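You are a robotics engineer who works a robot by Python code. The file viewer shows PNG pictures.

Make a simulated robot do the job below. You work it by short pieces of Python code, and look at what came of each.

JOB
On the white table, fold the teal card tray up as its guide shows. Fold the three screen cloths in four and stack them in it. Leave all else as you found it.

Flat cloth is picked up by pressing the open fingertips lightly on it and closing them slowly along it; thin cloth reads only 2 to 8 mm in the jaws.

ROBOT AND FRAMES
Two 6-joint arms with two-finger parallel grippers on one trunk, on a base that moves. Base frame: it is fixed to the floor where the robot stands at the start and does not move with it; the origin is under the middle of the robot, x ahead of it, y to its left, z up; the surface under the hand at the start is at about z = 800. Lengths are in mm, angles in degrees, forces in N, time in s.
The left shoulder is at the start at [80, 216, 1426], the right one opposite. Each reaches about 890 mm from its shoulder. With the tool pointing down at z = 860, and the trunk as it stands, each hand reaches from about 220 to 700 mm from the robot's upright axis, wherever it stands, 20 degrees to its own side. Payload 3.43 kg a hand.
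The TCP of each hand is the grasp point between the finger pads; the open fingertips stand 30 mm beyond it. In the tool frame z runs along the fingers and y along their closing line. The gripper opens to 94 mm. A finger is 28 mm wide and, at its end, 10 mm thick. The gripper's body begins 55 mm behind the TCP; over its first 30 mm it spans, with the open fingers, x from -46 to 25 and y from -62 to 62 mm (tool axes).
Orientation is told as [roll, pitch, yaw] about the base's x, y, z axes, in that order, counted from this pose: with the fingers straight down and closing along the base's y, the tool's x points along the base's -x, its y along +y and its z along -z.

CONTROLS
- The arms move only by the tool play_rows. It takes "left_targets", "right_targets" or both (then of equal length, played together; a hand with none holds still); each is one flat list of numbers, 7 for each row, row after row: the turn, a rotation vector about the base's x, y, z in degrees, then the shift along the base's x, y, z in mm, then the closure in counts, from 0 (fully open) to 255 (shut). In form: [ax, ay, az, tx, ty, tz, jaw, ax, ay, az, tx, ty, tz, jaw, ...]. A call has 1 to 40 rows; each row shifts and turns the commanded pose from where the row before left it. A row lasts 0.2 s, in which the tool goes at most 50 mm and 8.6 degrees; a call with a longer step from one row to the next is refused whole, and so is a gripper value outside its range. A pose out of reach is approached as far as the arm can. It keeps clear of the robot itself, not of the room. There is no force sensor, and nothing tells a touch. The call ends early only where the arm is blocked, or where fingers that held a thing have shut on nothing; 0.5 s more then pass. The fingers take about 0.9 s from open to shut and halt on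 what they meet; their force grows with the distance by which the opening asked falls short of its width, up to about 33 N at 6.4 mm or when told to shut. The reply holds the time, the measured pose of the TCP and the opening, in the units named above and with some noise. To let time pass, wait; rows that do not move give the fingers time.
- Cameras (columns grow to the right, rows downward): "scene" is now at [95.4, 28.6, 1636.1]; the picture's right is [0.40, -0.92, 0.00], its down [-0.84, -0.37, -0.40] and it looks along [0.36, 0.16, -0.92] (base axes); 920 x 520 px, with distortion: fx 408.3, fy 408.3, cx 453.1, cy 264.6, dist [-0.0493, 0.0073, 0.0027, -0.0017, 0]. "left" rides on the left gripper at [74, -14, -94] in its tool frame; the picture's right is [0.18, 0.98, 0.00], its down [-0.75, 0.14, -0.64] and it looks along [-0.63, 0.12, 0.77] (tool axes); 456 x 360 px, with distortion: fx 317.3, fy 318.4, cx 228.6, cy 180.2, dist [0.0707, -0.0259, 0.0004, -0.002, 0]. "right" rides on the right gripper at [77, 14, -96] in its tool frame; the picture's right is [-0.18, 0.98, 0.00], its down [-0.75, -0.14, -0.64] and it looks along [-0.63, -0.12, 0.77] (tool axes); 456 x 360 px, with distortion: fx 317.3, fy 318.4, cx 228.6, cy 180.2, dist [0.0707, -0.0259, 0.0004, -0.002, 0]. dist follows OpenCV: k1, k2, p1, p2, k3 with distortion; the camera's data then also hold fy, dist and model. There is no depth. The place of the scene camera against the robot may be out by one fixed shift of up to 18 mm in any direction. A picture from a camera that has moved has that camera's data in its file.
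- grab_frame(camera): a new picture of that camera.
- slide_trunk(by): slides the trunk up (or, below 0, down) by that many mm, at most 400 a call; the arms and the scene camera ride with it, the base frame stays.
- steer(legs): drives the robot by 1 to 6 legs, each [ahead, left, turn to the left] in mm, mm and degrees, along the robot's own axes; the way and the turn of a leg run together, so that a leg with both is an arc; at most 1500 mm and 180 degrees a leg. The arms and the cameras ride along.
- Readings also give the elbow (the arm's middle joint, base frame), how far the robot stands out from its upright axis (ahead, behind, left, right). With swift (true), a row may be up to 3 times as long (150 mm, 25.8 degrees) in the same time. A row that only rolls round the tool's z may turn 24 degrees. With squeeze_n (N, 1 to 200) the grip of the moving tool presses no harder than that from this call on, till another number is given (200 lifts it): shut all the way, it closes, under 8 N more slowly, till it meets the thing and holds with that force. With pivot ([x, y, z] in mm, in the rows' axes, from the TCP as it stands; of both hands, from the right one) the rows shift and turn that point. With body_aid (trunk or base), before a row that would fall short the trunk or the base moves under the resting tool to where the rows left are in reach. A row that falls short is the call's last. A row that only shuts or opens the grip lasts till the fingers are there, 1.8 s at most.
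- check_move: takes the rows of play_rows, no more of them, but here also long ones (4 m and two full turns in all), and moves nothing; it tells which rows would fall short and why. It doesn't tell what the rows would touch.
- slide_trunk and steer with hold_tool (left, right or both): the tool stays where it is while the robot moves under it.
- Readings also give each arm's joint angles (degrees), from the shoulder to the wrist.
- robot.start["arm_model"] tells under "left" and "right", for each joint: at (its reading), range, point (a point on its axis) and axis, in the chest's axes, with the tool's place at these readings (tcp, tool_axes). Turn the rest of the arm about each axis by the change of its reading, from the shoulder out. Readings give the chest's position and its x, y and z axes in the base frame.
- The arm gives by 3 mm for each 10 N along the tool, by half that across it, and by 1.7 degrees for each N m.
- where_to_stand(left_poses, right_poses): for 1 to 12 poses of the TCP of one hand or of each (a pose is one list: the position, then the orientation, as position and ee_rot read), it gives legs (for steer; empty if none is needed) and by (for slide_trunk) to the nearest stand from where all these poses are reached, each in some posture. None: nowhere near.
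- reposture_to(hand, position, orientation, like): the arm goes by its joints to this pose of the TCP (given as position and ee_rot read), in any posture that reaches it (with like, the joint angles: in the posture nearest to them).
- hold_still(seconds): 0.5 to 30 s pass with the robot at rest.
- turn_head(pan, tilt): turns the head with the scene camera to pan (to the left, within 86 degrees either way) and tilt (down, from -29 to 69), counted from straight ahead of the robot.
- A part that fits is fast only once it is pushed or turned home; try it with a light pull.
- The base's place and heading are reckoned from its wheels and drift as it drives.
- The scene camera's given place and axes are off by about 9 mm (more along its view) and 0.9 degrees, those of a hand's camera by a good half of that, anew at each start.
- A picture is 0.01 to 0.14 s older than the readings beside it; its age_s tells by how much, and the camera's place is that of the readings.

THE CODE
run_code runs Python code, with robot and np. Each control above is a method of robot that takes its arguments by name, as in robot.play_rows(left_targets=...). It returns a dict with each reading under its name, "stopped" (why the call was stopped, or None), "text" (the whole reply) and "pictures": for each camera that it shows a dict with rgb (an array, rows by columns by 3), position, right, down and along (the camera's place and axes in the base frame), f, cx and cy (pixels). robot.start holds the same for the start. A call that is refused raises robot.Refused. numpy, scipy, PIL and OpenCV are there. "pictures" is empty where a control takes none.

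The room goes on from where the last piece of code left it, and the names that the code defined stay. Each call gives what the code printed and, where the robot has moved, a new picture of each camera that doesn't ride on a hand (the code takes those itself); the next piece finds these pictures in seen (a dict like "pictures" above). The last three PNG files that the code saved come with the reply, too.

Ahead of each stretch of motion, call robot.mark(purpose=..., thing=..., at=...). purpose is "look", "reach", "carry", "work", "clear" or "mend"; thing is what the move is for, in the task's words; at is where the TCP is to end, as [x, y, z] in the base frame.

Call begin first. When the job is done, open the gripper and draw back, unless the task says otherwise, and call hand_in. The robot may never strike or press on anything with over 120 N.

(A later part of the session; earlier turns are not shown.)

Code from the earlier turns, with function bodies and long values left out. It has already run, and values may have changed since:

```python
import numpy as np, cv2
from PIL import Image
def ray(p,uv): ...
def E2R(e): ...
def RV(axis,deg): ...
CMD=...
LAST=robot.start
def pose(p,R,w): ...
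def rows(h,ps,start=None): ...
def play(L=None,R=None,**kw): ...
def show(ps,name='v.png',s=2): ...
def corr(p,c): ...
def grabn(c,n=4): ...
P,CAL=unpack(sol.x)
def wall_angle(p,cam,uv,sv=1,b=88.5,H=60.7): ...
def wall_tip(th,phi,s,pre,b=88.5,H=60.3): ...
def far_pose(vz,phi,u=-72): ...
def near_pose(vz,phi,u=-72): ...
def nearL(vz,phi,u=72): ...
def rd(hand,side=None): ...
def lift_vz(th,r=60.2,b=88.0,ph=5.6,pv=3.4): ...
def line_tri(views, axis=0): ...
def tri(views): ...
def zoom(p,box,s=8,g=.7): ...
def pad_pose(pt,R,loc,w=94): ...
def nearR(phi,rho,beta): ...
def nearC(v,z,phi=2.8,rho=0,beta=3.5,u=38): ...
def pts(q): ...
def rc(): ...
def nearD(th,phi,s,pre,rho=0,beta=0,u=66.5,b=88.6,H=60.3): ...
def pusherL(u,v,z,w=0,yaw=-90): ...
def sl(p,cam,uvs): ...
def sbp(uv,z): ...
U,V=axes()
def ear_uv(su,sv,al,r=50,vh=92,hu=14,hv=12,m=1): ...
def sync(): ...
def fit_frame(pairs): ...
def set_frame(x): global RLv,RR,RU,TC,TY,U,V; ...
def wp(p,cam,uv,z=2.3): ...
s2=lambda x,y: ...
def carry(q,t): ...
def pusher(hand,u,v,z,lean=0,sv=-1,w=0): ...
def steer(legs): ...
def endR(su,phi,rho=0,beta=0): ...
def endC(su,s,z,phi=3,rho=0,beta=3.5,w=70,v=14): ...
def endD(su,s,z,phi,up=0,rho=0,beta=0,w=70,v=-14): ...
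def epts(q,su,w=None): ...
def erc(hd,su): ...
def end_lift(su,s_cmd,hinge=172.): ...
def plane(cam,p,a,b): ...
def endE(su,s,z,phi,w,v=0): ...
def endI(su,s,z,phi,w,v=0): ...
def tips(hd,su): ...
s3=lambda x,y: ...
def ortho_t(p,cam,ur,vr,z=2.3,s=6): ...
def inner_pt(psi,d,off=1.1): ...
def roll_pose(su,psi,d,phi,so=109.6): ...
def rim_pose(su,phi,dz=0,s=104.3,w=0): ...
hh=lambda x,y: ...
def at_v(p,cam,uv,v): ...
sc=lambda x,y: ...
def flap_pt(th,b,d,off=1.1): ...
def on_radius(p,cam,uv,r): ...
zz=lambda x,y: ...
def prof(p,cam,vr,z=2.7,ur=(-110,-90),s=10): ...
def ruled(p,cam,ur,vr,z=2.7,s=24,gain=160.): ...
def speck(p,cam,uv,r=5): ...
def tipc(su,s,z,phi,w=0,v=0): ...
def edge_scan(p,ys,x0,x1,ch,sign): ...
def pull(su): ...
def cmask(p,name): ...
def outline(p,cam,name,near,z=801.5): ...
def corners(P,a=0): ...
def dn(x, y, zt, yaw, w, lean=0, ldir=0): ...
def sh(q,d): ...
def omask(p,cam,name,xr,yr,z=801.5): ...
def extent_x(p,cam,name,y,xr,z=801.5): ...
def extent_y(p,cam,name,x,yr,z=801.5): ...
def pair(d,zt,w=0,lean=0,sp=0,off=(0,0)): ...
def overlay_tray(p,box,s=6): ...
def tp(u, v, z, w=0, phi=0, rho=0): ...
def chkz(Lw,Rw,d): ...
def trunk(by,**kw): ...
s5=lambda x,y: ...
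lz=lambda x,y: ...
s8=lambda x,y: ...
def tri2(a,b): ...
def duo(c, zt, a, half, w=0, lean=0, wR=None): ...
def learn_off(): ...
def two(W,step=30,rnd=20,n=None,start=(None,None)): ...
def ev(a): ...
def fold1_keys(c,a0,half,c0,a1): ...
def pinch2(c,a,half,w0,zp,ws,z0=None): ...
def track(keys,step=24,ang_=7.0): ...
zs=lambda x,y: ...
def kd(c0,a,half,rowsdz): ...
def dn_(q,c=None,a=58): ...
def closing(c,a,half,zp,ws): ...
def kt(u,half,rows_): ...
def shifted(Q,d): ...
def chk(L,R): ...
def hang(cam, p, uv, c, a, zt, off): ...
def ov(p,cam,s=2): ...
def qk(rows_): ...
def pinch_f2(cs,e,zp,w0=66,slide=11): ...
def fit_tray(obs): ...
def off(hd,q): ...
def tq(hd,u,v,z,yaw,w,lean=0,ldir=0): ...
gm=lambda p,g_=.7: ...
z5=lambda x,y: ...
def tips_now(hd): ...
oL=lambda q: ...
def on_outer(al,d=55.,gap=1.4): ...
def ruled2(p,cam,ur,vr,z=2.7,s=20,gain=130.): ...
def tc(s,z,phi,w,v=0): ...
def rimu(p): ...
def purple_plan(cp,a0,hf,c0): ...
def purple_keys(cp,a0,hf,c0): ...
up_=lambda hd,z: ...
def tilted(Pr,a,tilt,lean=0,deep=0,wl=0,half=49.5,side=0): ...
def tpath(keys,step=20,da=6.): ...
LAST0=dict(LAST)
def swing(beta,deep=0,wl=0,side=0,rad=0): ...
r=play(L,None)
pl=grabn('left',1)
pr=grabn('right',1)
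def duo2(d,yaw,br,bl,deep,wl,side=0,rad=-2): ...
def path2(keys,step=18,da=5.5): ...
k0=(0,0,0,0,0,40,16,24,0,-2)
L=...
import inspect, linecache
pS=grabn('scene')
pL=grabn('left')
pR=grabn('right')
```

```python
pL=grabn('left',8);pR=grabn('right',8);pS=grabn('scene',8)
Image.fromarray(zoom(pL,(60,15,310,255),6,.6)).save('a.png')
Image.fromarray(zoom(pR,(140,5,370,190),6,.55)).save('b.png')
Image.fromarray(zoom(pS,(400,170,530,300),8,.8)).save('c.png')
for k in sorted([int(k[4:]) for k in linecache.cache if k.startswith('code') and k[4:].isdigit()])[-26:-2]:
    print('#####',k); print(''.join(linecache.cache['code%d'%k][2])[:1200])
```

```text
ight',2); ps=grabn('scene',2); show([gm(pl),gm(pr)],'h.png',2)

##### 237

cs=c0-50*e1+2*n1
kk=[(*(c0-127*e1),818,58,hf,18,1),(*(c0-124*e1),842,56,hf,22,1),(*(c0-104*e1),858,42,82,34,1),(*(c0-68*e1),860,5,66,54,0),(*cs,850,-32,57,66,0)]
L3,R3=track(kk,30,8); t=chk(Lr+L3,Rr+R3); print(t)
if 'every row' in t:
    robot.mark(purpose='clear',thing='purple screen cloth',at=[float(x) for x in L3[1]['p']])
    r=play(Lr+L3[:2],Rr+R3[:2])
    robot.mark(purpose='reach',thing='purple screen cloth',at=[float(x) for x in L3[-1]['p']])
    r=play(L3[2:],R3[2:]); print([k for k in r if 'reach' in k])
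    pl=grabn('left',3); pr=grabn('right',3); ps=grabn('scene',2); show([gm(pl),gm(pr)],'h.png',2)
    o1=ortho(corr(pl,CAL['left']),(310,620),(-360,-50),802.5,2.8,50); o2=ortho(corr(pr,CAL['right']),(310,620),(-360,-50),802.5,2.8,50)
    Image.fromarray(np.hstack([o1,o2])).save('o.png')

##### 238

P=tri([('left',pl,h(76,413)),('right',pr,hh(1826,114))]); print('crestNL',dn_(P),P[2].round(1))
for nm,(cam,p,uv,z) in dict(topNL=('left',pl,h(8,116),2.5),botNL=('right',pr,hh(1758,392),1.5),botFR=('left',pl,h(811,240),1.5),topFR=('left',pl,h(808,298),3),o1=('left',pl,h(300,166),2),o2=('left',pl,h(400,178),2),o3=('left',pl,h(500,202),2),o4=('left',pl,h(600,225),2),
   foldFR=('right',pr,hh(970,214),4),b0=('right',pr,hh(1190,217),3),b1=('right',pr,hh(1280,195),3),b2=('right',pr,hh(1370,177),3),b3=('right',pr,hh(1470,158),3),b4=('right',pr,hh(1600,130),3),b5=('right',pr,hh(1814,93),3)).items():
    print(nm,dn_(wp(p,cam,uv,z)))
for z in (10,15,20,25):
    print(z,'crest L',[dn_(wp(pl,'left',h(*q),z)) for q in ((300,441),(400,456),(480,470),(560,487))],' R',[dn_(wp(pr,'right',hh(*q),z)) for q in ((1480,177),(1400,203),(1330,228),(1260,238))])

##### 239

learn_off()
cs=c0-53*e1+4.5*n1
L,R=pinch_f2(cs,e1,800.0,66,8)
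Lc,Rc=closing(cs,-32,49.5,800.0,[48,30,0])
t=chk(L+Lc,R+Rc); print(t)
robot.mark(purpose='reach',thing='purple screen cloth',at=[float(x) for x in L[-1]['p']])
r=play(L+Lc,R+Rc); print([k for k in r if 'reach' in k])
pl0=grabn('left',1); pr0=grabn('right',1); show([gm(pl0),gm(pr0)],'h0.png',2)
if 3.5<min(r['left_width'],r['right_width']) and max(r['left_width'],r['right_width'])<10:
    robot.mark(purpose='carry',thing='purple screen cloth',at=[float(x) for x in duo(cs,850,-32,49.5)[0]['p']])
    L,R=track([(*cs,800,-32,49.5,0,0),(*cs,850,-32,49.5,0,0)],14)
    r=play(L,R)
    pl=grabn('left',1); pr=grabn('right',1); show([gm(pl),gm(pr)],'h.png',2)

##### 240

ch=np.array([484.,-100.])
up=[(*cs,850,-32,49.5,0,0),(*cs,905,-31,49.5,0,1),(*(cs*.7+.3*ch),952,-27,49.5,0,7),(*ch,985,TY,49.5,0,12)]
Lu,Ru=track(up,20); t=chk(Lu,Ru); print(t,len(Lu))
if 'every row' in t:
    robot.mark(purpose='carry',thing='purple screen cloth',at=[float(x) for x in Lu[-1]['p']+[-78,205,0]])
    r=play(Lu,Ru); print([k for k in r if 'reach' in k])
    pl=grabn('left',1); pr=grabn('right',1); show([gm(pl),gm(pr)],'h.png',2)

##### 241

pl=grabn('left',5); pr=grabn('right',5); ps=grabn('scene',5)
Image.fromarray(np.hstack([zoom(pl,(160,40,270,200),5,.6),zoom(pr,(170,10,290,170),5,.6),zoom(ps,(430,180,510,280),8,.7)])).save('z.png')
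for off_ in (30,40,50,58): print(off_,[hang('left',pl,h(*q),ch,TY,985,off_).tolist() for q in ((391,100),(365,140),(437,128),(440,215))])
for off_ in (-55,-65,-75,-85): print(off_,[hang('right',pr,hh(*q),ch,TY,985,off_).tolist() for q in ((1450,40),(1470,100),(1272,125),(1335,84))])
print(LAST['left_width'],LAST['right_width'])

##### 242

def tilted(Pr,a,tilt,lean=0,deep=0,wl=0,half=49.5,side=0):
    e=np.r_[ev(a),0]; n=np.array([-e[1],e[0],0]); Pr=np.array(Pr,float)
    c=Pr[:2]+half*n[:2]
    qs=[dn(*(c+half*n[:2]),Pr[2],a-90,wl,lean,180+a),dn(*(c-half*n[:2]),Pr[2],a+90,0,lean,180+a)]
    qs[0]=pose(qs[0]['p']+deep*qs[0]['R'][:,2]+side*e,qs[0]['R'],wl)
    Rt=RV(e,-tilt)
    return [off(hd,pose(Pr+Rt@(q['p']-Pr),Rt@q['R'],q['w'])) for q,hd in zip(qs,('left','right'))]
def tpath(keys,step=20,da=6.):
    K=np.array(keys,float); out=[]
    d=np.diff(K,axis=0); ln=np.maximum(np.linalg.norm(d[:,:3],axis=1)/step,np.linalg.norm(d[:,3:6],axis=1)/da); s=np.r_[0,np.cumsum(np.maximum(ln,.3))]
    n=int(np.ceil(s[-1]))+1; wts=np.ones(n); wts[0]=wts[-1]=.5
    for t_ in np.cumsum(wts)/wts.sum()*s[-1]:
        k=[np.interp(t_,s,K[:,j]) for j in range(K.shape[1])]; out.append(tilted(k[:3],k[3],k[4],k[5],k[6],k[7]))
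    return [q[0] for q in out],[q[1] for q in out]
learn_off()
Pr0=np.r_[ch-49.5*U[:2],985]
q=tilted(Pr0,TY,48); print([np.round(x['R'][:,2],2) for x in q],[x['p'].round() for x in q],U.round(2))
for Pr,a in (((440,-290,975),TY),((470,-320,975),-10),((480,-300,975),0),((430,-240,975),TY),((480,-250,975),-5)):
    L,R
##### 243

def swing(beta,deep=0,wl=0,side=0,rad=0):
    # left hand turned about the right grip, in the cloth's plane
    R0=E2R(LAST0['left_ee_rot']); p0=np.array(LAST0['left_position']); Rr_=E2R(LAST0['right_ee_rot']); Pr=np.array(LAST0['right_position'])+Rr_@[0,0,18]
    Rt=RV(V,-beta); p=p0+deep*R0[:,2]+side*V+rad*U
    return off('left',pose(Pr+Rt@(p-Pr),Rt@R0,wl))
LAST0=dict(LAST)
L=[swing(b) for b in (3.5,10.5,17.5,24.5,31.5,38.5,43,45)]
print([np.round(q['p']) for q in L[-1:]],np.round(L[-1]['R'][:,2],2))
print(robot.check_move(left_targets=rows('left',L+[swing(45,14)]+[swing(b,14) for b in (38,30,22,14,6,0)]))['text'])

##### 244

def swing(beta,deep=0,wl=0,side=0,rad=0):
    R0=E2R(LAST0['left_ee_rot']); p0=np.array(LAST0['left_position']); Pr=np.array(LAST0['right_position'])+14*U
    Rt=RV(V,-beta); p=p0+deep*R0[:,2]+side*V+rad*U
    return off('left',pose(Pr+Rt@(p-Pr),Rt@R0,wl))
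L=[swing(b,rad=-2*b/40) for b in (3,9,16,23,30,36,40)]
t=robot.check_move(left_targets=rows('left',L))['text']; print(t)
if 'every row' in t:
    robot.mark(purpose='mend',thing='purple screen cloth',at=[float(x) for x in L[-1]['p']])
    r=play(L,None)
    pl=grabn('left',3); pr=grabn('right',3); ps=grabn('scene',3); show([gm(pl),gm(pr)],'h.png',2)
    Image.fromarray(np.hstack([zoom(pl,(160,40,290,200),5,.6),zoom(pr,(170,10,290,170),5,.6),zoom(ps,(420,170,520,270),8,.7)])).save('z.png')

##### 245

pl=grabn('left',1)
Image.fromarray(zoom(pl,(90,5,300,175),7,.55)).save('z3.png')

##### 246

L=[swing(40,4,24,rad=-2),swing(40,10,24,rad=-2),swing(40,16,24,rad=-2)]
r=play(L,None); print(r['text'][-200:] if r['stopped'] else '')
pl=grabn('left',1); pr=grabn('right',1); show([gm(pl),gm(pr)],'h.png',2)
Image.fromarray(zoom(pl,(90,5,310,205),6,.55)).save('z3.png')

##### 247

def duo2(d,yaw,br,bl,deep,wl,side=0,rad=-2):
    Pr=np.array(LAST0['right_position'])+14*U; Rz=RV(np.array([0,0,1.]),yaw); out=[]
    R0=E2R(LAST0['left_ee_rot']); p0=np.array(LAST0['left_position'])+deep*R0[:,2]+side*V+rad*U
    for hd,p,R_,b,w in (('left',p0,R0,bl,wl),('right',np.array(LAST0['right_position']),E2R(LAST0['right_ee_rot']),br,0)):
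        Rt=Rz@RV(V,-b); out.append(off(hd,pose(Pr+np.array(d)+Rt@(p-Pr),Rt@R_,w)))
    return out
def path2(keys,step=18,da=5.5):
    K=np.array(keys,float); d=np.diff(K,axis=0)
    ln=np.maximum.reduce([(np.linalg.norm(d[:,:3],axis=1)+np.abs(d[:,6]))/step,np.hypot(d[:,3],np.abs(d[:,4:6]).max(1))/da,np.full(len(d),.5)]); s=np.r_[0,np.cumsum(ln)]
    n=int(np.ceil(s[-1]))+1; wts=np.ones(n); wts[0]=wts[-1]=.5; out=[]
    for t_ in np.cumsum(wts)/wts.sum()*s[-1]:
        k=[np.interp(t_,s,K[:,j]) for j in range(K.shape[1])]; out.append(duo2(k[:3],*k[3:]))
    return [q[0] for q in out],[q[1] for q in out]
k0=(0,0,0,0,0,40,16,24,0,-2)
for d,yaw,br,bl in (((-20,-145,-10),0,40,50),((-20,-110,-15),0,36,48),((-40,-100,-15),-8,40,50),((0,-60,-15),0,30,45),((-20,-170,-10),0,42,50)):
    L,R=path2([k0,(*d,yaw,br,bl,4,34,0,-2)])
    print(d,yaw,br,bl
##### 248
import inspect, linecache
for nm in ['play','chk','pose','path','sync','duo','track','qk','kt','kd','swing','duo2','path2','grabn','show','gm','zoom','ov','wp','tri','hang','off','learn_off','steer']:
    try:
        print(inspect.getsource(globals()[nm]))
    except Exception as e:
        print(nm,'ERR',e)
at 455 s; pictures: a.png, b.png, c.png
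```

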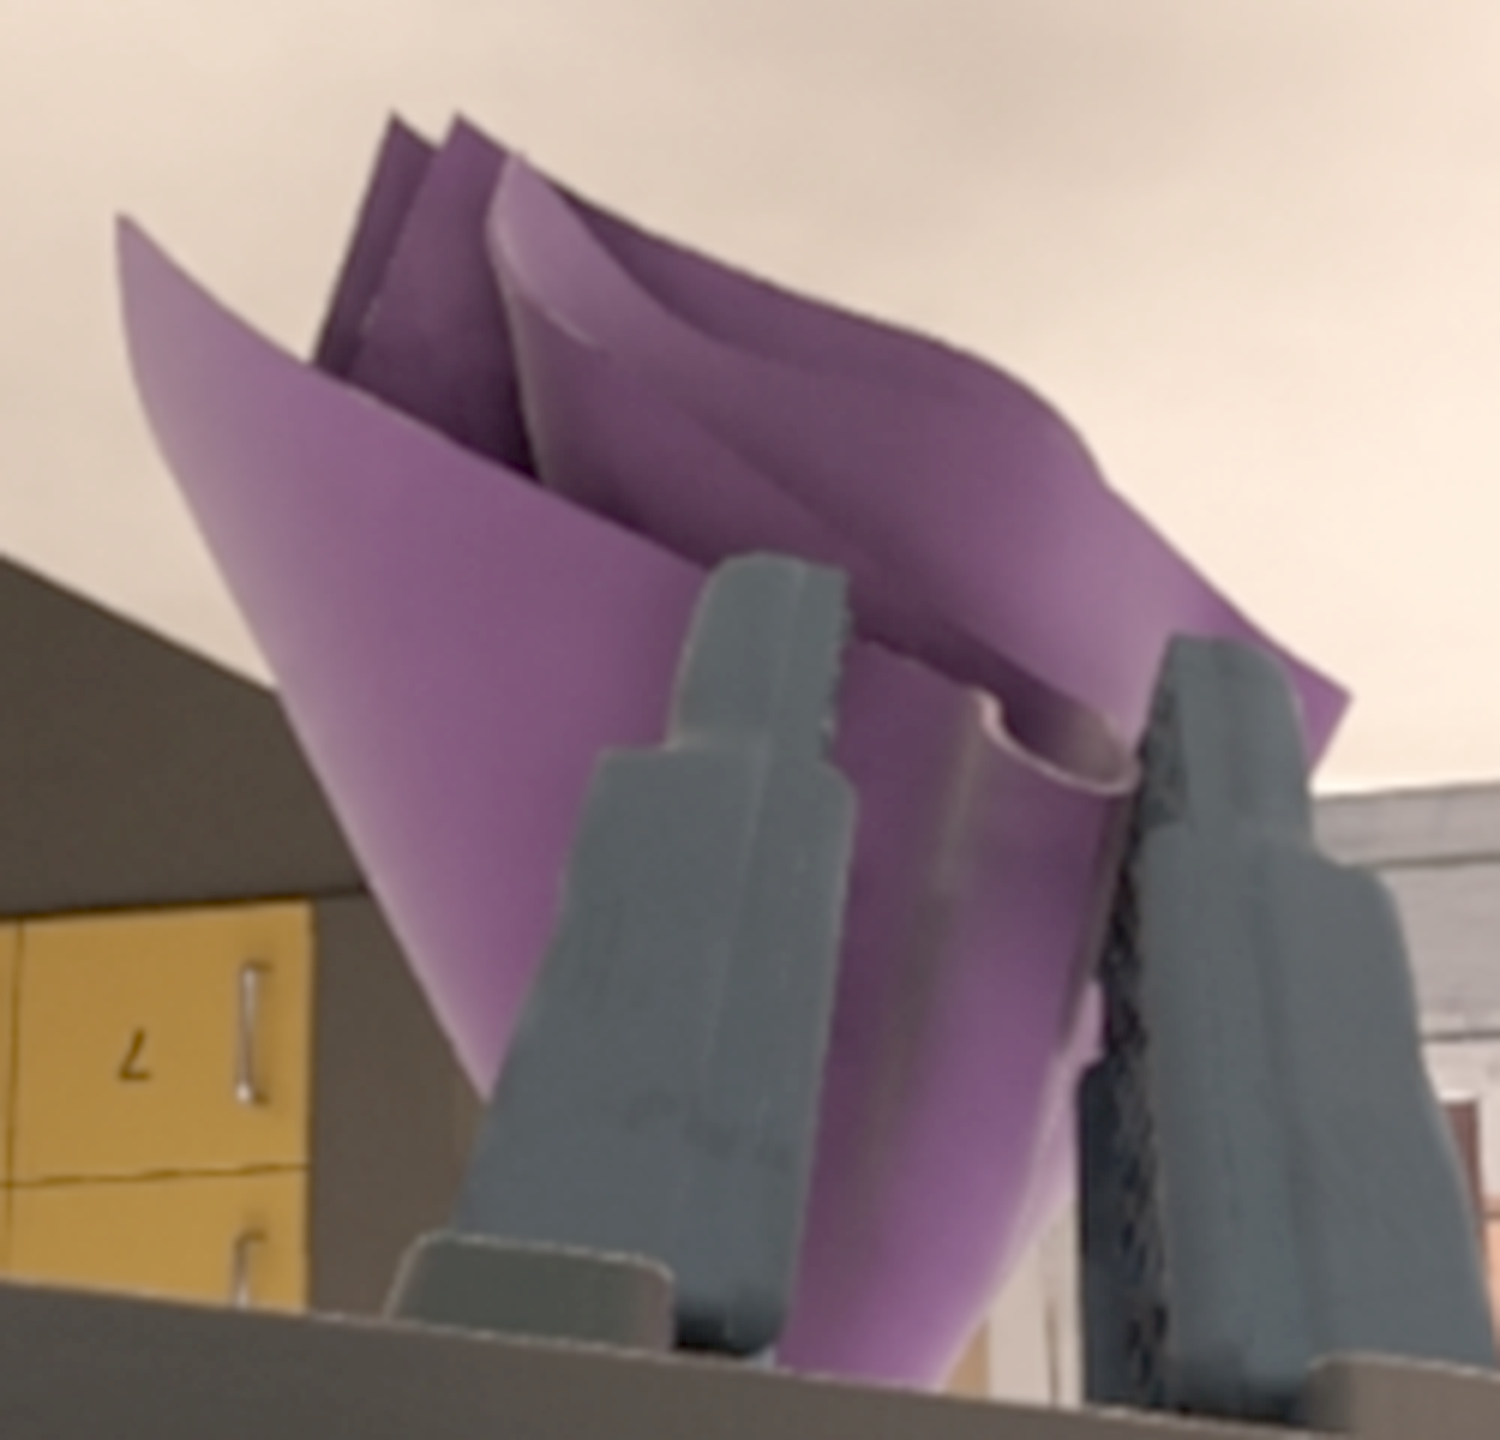

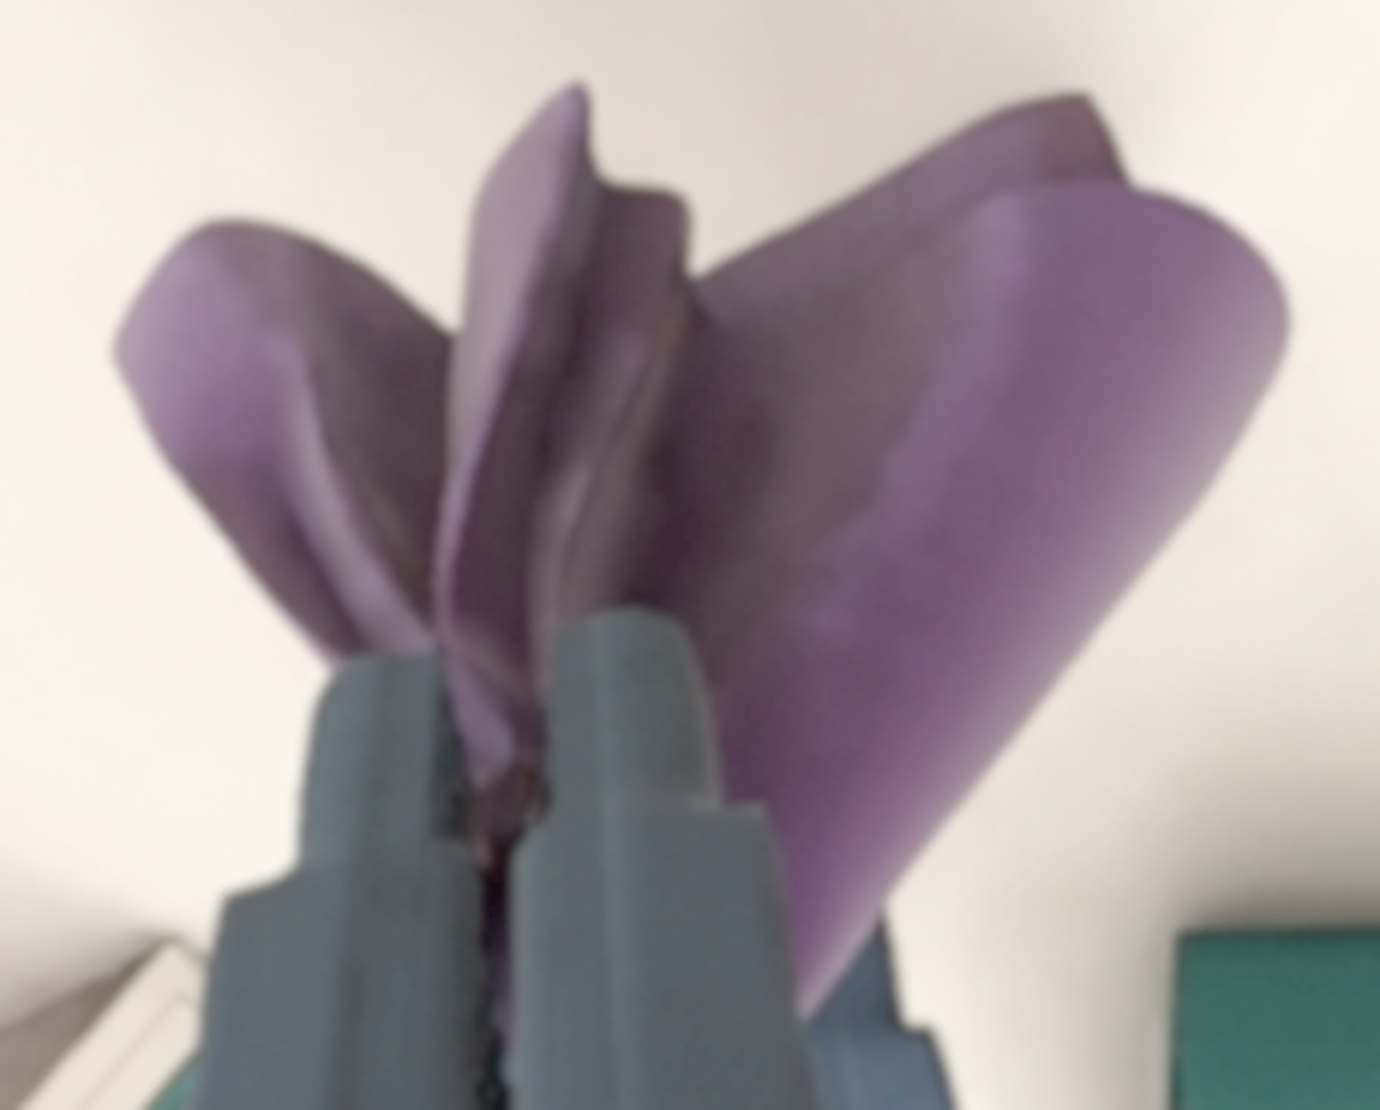

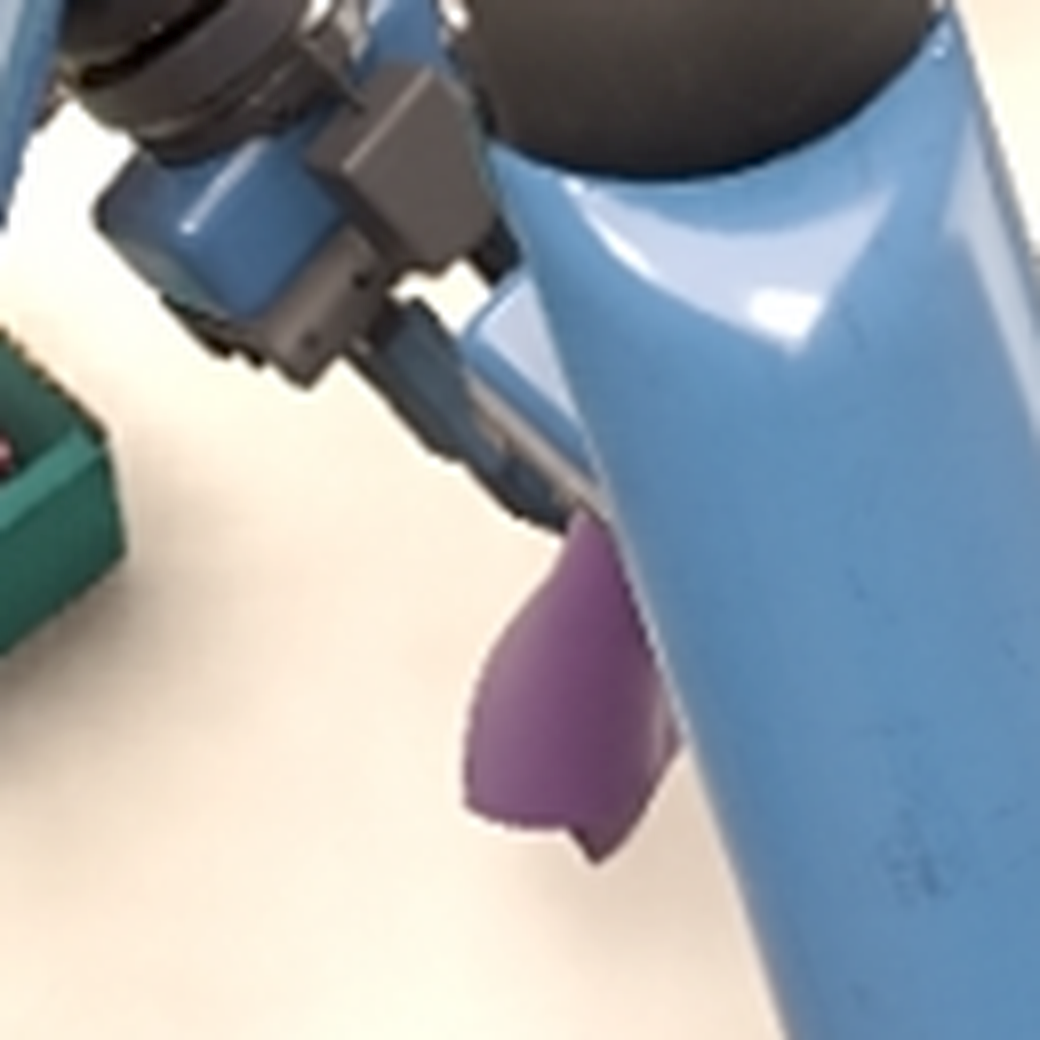

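```python
def zl(x,y): return (60+x/6-.5,15+y/6-.5)
def zr(x,y): return (140+x/6-.5,5+y/6-.5)
def zs(x,y): return (400+x/8-.5,170+y/8-.5)
Rr_=E2R(LAST['right_ee_rot']); G=np.array(LAST['right_position'])+Rr_@[0,0,20]
def rel(P): d=P-G; return np.round([d@U,d@V,d[2]],0)
def tri2(views):
    P=tri(views); e=[]
    for cam,p,uv in views:
        q=corr(p,CAL[cam]); d=ray(q,[uv])[0]; w=P-q['position']; e.append(np.linalg.norm(w-d*(w@d)))
    return P,max(e)
Lp=dict(A=(120,215),B=(395,115),C=(460,115),D=(515,155),D2=(490,210),E=(1350,697),F=(1050,400),Gp=(1090,785))
Rp=dict(a=(1085,95),b=(580,85),c=(680,195),d=(115,350),d2=(230,220),e=(1290,320),e2=(1050,185))
for k,l in Lp.items():
    for j,r_ in Rp.items():
        P,e=tri2([('left',pL,zl(*l)),('right',pR,zr(*r_))])
        if e<4: print(k,j,rel(P),'dist',np.linalg.norm(P-G).round(),'res',round(e,1))
print('cams',rel(pL['position']),rel(pR['position']),rel(pS['position']))
Rl_=E2R(LAST['left_ee_rot']); print('left tips',rel(np.array(LAST['left_position'])+Rl_@[0,0,30]),'tcp',rel(np.array(LAST['left_position'])))
# where each left-cam ray is at distance 125 / 177 from the grip
def atd(cam,p,uv,D):
    q=corr(p,CAL[cam]); d=ray(q,[uv])[0]; o=q['position']-G; b=o@d; disc=b*b-(o@o-D*D)
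    if disc<0: return None
    return [rel(G+o+d*t) for t in (-b-np.sqrt(disc),-b+np.sqrt(disc)) if t>0]
for k,l in Lp.items(): print(k,'118',atd('left',pL,zl(*l),118),'165',atd('left',pL,zl(*l),165))
for k,l in Rp.items(): print(k,'118',atd('right',pR,zr(*l),118),'165',atd('right',pR,zr(*l),165))
for k,l in dict(s1=(468,800),s2=(598,862),s3=(680,745)).items(): print(k,'118',atd('scene',pS,zs(*l),118),'165',atd('scene',pS,zs(*l),165))
```

```text
A e [  14.  -64. -122.] dist 139.0 res 0.0
B a [  -6.  -41. -148.] dist 154.0 res 0.1
B e2 [   2.  -39. -143.] dist 148.0 res 2.0
C a [  -6.  -38. -149.] dist 154.0 res 3.2
C e2 [   2.  -36. -144.] dist 148.0 res 1.1
D e2 [   1.  -33. -141.] dist 145.0 res 3.8
D2 e2 [  -1.  -34. -136.] dist 140.0 res 2.6
E d [-10.  68. -91.] dist 114.0 res 0.0
Gp d2 [-26.  43. -82.] dist 96.0 res 2.9
cams [181. -34. -25.] [-77. -37. 111.] [-190. -290.  641.]
left tips [ 48.   6. -68.] tcp [ 67.  -0. -46.]
A 118 None 165 [array([153., -41., -47.]), array([ -29.,  -71., -146.])]
B 118 None 165 [array([153., -36., -50.]), array([ -22.,  -42., -158.])]
C 118 None 165 [array([154., -34., -50.]), array([ -23.,  -35., -160.])]
D 118 None 165 [array([154., -33., -49.]), array([ -30.,  -29., -160.])]
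D2 118 None 165 [array([155., -34., -47.]), array([ -39.,  -31., -157.])]
E 118 [array([105.,  11., -54.]), array([-15.,  71., -93.])] 165 [array([160., -17., -35.]), array([ -71.,   99., -111.])]
F 118 [array([ 90.,  -0., -76.]), array([  12.,   25., -115.])] 165 [array([158., -22., -42.]), array([ -56.,   46., -148.])]
Gp 118 [array([108.,  -5., -47.]), array([-56.,  50., -91.])] 165 [array([160., -22., -33.]), array([-108.,   67., -105.])]
a 118 [array([-73., -40.,  83.]), array([ -18.,  -41., -109.])] 165 [array([  -3.,  -41., -160.])]
b 118 [array([-75., -33.,  85.]), array([ -25.,   14., -115.])] 165 [array([ -13.,   25., -163.])]
c 118 [array([-73., -34.,  86.]), array([ -11.,    5., -117.])] 165 [array([   4.,   14., -164.])]
d 118 [array([-73., -26.,  89.]), array([ -8.,  70., -94.])] 165 [array([   6.,   92., -137.])]
d2 118 [array([-74., -27.,  88.]), array([ -19.,   55., -103.])] 165 [array([  -6.,   74., -147.])]
e 118 [array([-70., -43.,  85.]), array([   5.,  -62., -100.])] 165 [array([  24.,  -67., -149.])]
e2 118 [array([-72., -40.,  84.]), array([  -8.,  -37., -112.])] 165 [array([   8.,  -37., -161.])]
s1 118 [array([ -23., -109.,   39.]), array([ 15., -70., -94.])] 165 [array([ -40., -127.,   98.]), array([  31.,  -52., -153.])]
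s2 118 [array([ -49., -100.,   39.]), array([ -16.,  -55., -103.])] 165 [array([ -63., -118.,   97.]), array([  -2.,  -37., -161.])]
s3 118 [array([-50., -81.,  69.]), array([  -4.,  -14., -117.])] 165 [array([-62., -99., 117.]), array([   8.,    3., -165.])]
at 455 s; pictures: none, as the robot has not moved
```

```python
k0=(0,0,0,0,0,40,16,24,0,-2)
import itertools
res=[]
for d,yaw,br,bl in [((-10,-60,0),30,45,52),((-10,-90,0),30,45,52),((0,-40,0),45,45,52),((10,-70,0),45,45,52),((20,-30,0),60,45,52),((20,-70,0),60,45,52),((-10,-120,0),20,45,52),((-10,-120,0),20,45,58),((0,-100,0),35,50,60),((0,-70,0),45,55,62)]:
    L,R=path2([k0,(*d,yaw,br,bl,4,40,0,-2)])
    t=robot.check_move(left_targets=rows('left',L),right_targets=rows('right',R))['text']
    print(d,yaw,br,bl,len(L),t[:330]); print()
```

```text
(-10, -60, 0) 30 45 52 11 right hand would fall short: row 2, 3, 4, 5, 6, 7, 8, 9, 10 (row 2: joint 5 at its end (1 is at the shoulder); short by 6.0 mm and 5.0 degrees; no clear posture reaches the last pose from here; it does with the base -71.0 mm ahead and 71.0 to the left; it does with the tool turned by [1.0, -11.0, 11.0] degrees about the base axe

(-10, -90, 0) 30 45 52 11 right hand would fall short: row 2, 3, 4, 5, 6, 7, 8, 9, 10 (row 2: joint 5 at its end (1 is at the shoulder); short by 9.0 mm and 5.0 degrees; no clear posture reaches the last pose from here; it does with the base -71.0 mm ahead and 71.0 to the left; it does with the tool turned by [1.0, -11.0, 11.0] degrees about the base axe

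(0, -40, 0) 45 45 52 13 right hand would fall short: row 2, 3, 4, 5 (row 2: joint 5 at its end (1 is at the shoulder); short by 3.0 mm and 3.0 degrees; another posture of the arm reaches the last pose; with body_aid the robot looks for a place from which the rows are in reach)

(10, -70, 0) 45 45 52 13 right hand would fall short: row 2, 3, 4, 5, 6, 7 (row 2: joint 5 at its end (1 is at the shoulder); short by 4.0 mm and 3.0 degrees; another posture of the arm reaches the last pose; with body_aid the robot looks for a place from which the rows are in reach)

(20, -30, 0) 60 45 52 15 right hand would fall short: row 3, 6 (row 3: joint 5 at its end (1 is at the shoulder); short by 4.0 mm and 5.0 degrees; another posture of the arm reaches the last pose; with body_aid the robot looks for a place from which the rows are in reach)

(20, -70, 0) 60 45 52 15 right hand would fall short: row 3, 4 (row 3: joint 5 at its end (1 is at the shoulder); short by 4.0 mm and 3.0 degrees; another posture of the arm reaches the last pose; with body_aid the robot looks for a place from which the rows are in reach)

(-10, -120, 0) 20 45 52 10 left hand would fall short: row 9, 10 (row 9: the arm would meet the other arm; short by 10.0 mm and 2.0 degrees; the last pose is in reach with the trunk moved by 50.0 mm; with body_aid the robot looks for a place from which the rows are in reach)
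right hand would fall short: row 2, 3, 4, 5, 6, 7, 8, 9, 10 (row 2: joint 5 at it

(-10, -120, 0) 20 45 58 10 right hand would fall short: row 2, 3, 4, 5, 6, 7, 8, 9, 10 (row 2: joint 5 at its end (1 is at the shoulder); short by 14.0 mm and 6.0 degrees; no clear posture reaches the last pose from here; it does with the base 0.0 mm ahead and 200.0 to the left; it does with the tool turned by [-1.0, -21.0, 21.0] degrees about the base ax

(0, -100, 0) 35 50 60 13 right hand would fall short: row 2, 3, 4, 5, 6, 7, 8, 9, 10, 11 (row 2: joint 5 at its end (1 is at the shoulder); short by 7.0 mm and 4.0 degrees; the last pose is in reach with the trunk moved by 50.0 mm; with body_aid the robot looks for a place from which the rows are in reach)

(0, -70, 0) 45 55 62 14 right hand would fall short: row 2, 3, 4, 5, 6, 7, 8, 9 (row 2: joint 5 at its end (1 is at the shoulder); short by 5.0 mm and 4.0 degrees; another posture of the arm reaches the last pose; with body_aid the robot looks for a place from which the rows are in reach)
at 455 s; pictures: scene
```

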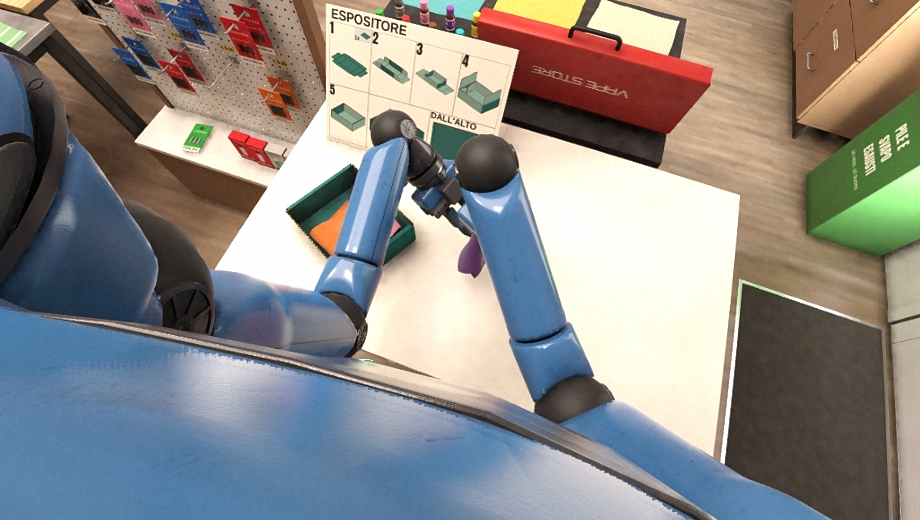

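```python
Z=np.array([0,0,1.])
def duo3(k):
    dx,dy,dz,yaw,br,bl,ul,deep,wl,side,rad=k   # ul: degrees of the 12-degree lean taken out
    Pr=np.array(LAST0['right_position'])+14*U+20*E2R(LAST0['right_ee_rot'])[:,2]*0
    Rz=RV(Z,yaw); out=[]
    R0=E2R(LAST0['left_ee_rot']); p0=np.array(LAST0['left_position'])+deep*R0[:,2]+side*V+rad*U
    for hd,p,R_,b,w in (('left',p0,R0,bl,wl),('right',np.array(LAST0['right_position']),E2R(LAST0['right_ee_rot']),br,0)):
        Rt=Rz@RV(V,-b)@RV(U,ul); out.append(off(hd,pose(Pr+np.array([dx,dy,dz])+Rt@(p-Pr),Rt@R_,w)))
    return out
def path3(keys,step=18,da=6.):
    from scipy.interpolate import PchipInterpolator
    K=np.array(keys,float); d=np.diff(K,axis=0)
    def L_(d): return np.maximum((np.linalg.norm(d[:,:3],axis=1)+np.abs(d[:,7]))/step,np.sqrt(d[:,3]**2+np.abs(d[:,4:6]).max(1)**2+d[:,6]**2)/da)
    s=np.r_[0,np.cumsum(np.maximum(L_(d),.5))]; F=PchipInterpolator(s,K); ss=np.linspace(0,s[-1],300); c=np.r_[0,np.cumsum(np.maximum(L_(np.diff(F(ss),axis=0)),1e-4))]
    n=int(np.ceil(c[-1]))+1; wts=np.ones(n); wts[0]=wts[-1]=.5
    out=[duo3(k) for k in F(np.interp(np.cumsum(wts)/wts.sum()*c[-1],c,ss))]
    return [q[0] for q in out],[q[1] for q in out]
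print([np.round(q['R'][:,2],2) for q in duo3((0,0,0,0,0,0,12,0,0,0,0))],[np.round(q['R'][:,2],2) for q in duo3((0,0,0,0,0,0,0,0,0,0,0))])
k0=(0,0,0,0,0,40,0,16,24,0,-2)
print(np.round(duo3(k0)[0]['p']-CMD['left']['p'],1),np.round(duo3(k0)[1]['p']-CMD['right']['p'],1))
for d,yaw,br,bl,ul in [((30,-60,0),55,45,52,0),((30,-60,0),60,45,52,6),((30,-90,0),65,45,52,12),((50,-120,0),60,45,52,12),((30,-90,0),72,48,55,12),((60,-60,0),75,48,55,12)]:
    L,R=path3([k0,(d[0]*.6,d[1]*.7,0,yaw*.6,br*.2,42,0,10,34,0,-2),(*d,yaw,br,bl,ul,4,40,0,-2)])
    t=robot.check_move(left_targets=rows('left',L),right_targets=rows('right',R))['text']
    print(d,yaw,br,bl,ul,len(L),t[:330]); print()
```

```text
[array([ 0.  , -0.01, -1.  ]), array([ 0., -0., -1.])] [array([ 0.19, -0.09, -0.98]), array([ 0.19, -0.09, -0.98])]
[0. 0. 0.] [0. 0. 0.]
(30, -60, 0) 55 45 52 0 14 every row is in reach

(30, -60, 0) 60 45 52 6 15 every row is in reach

(30, -90, 0) 65 45 52 12 16 every row is in reach

(50, -120, 0) 60 45 52 12 15 every row is in reach

(30, -90, 0) 72 48 55 12 17 every row is in reach

(60, -60, 0) 75 48 55 12 18 every row is in reach
at 455 s; pictures: scene
```

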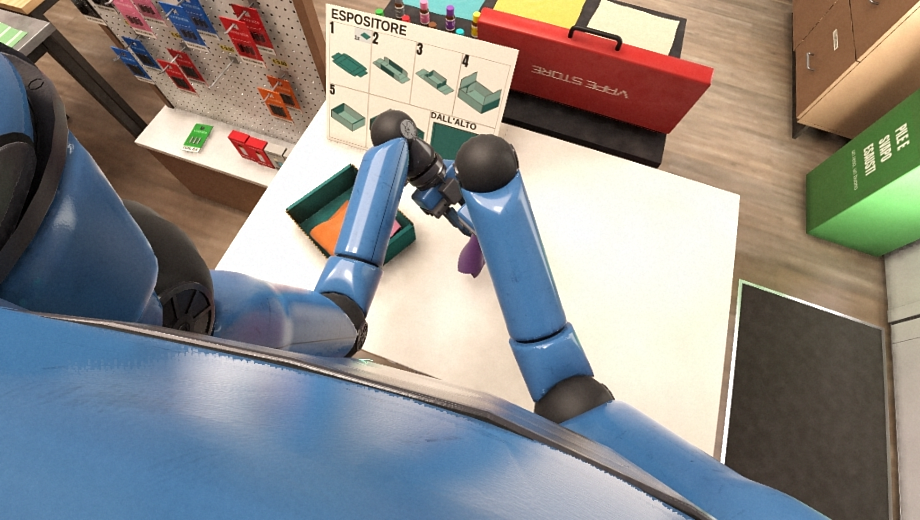

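```python
d,yaw,br,bl,ul=(45,-105,0),60,47,54,12
k1=(*d,yaw,br,bl,ul,4,44,0,-2)
L,R=path3([k0,(d[0]*.6,d[1]*.7,0,yaw*.6,br*.2,42,0,10,36,0,-2),k1])
t=chk(L,R); print(t,len(L))
if 'every row' in t:
    robot.mark(purpose='mend',thing='purple screen cloth',at=[float(x) for x in R[-1]['p']])
    r=play(L,R); print([k for k in r if 'reach' in k])
    pL=grabn('left',4); pR=grabn('right',4); pS=grabn('scene',4); show([gm(pL),gm(pR)],'h.png',2)
```

```text
every row is in reach 16
t 458.9 stopped: None
  left [ 482.5 -197.9  945.9] [1.0, -54.3, -54.5] w 44.3 err [ 0.3 -0.1  0.7] aerr 0.1
  right [ 514.8 -243.2 1025. ] [0.2, 47.2, 126.3] w 4.3 err [-0.9 -1.  -1.4] aerr 0.3
[]
at 460 s; pictures: scene, h.png
```

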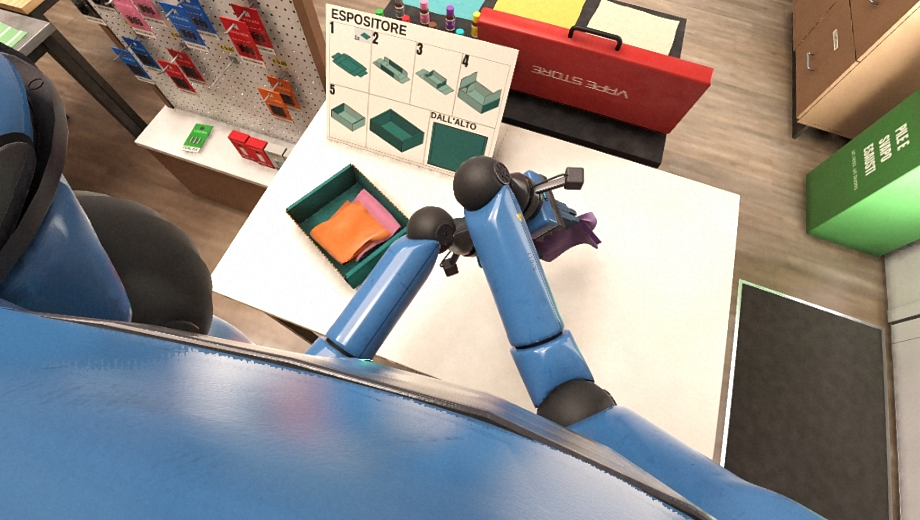

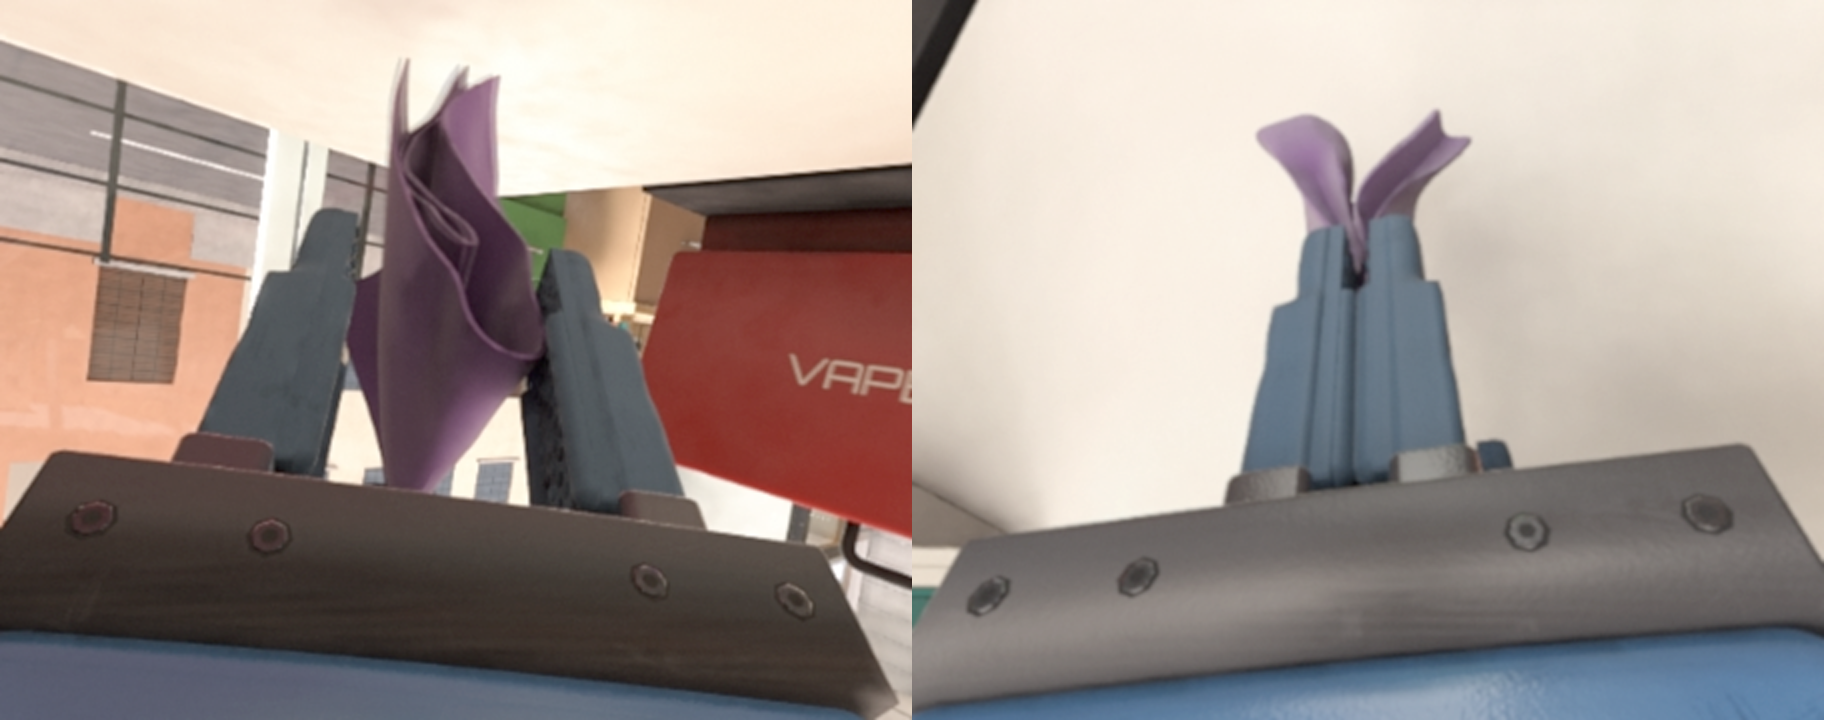

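```python
pL=grabn('left',1); pR=grabn('right',3); pS=grabn('scene',4)
pL=grabn('left',3)
Image.fromarray(zoom(pL,(140,15,310,255),6,.55)).save('a.png')
Image.fromarray(zoom(pR,(160,40,300,180),7,.6)).save('b.png')
Image.fromarray(zoom(pS,(510,170,630,280),8,.7)).save('c.png')
```

```text
at 460 s; pictures: a.png, b.png, c.png
```

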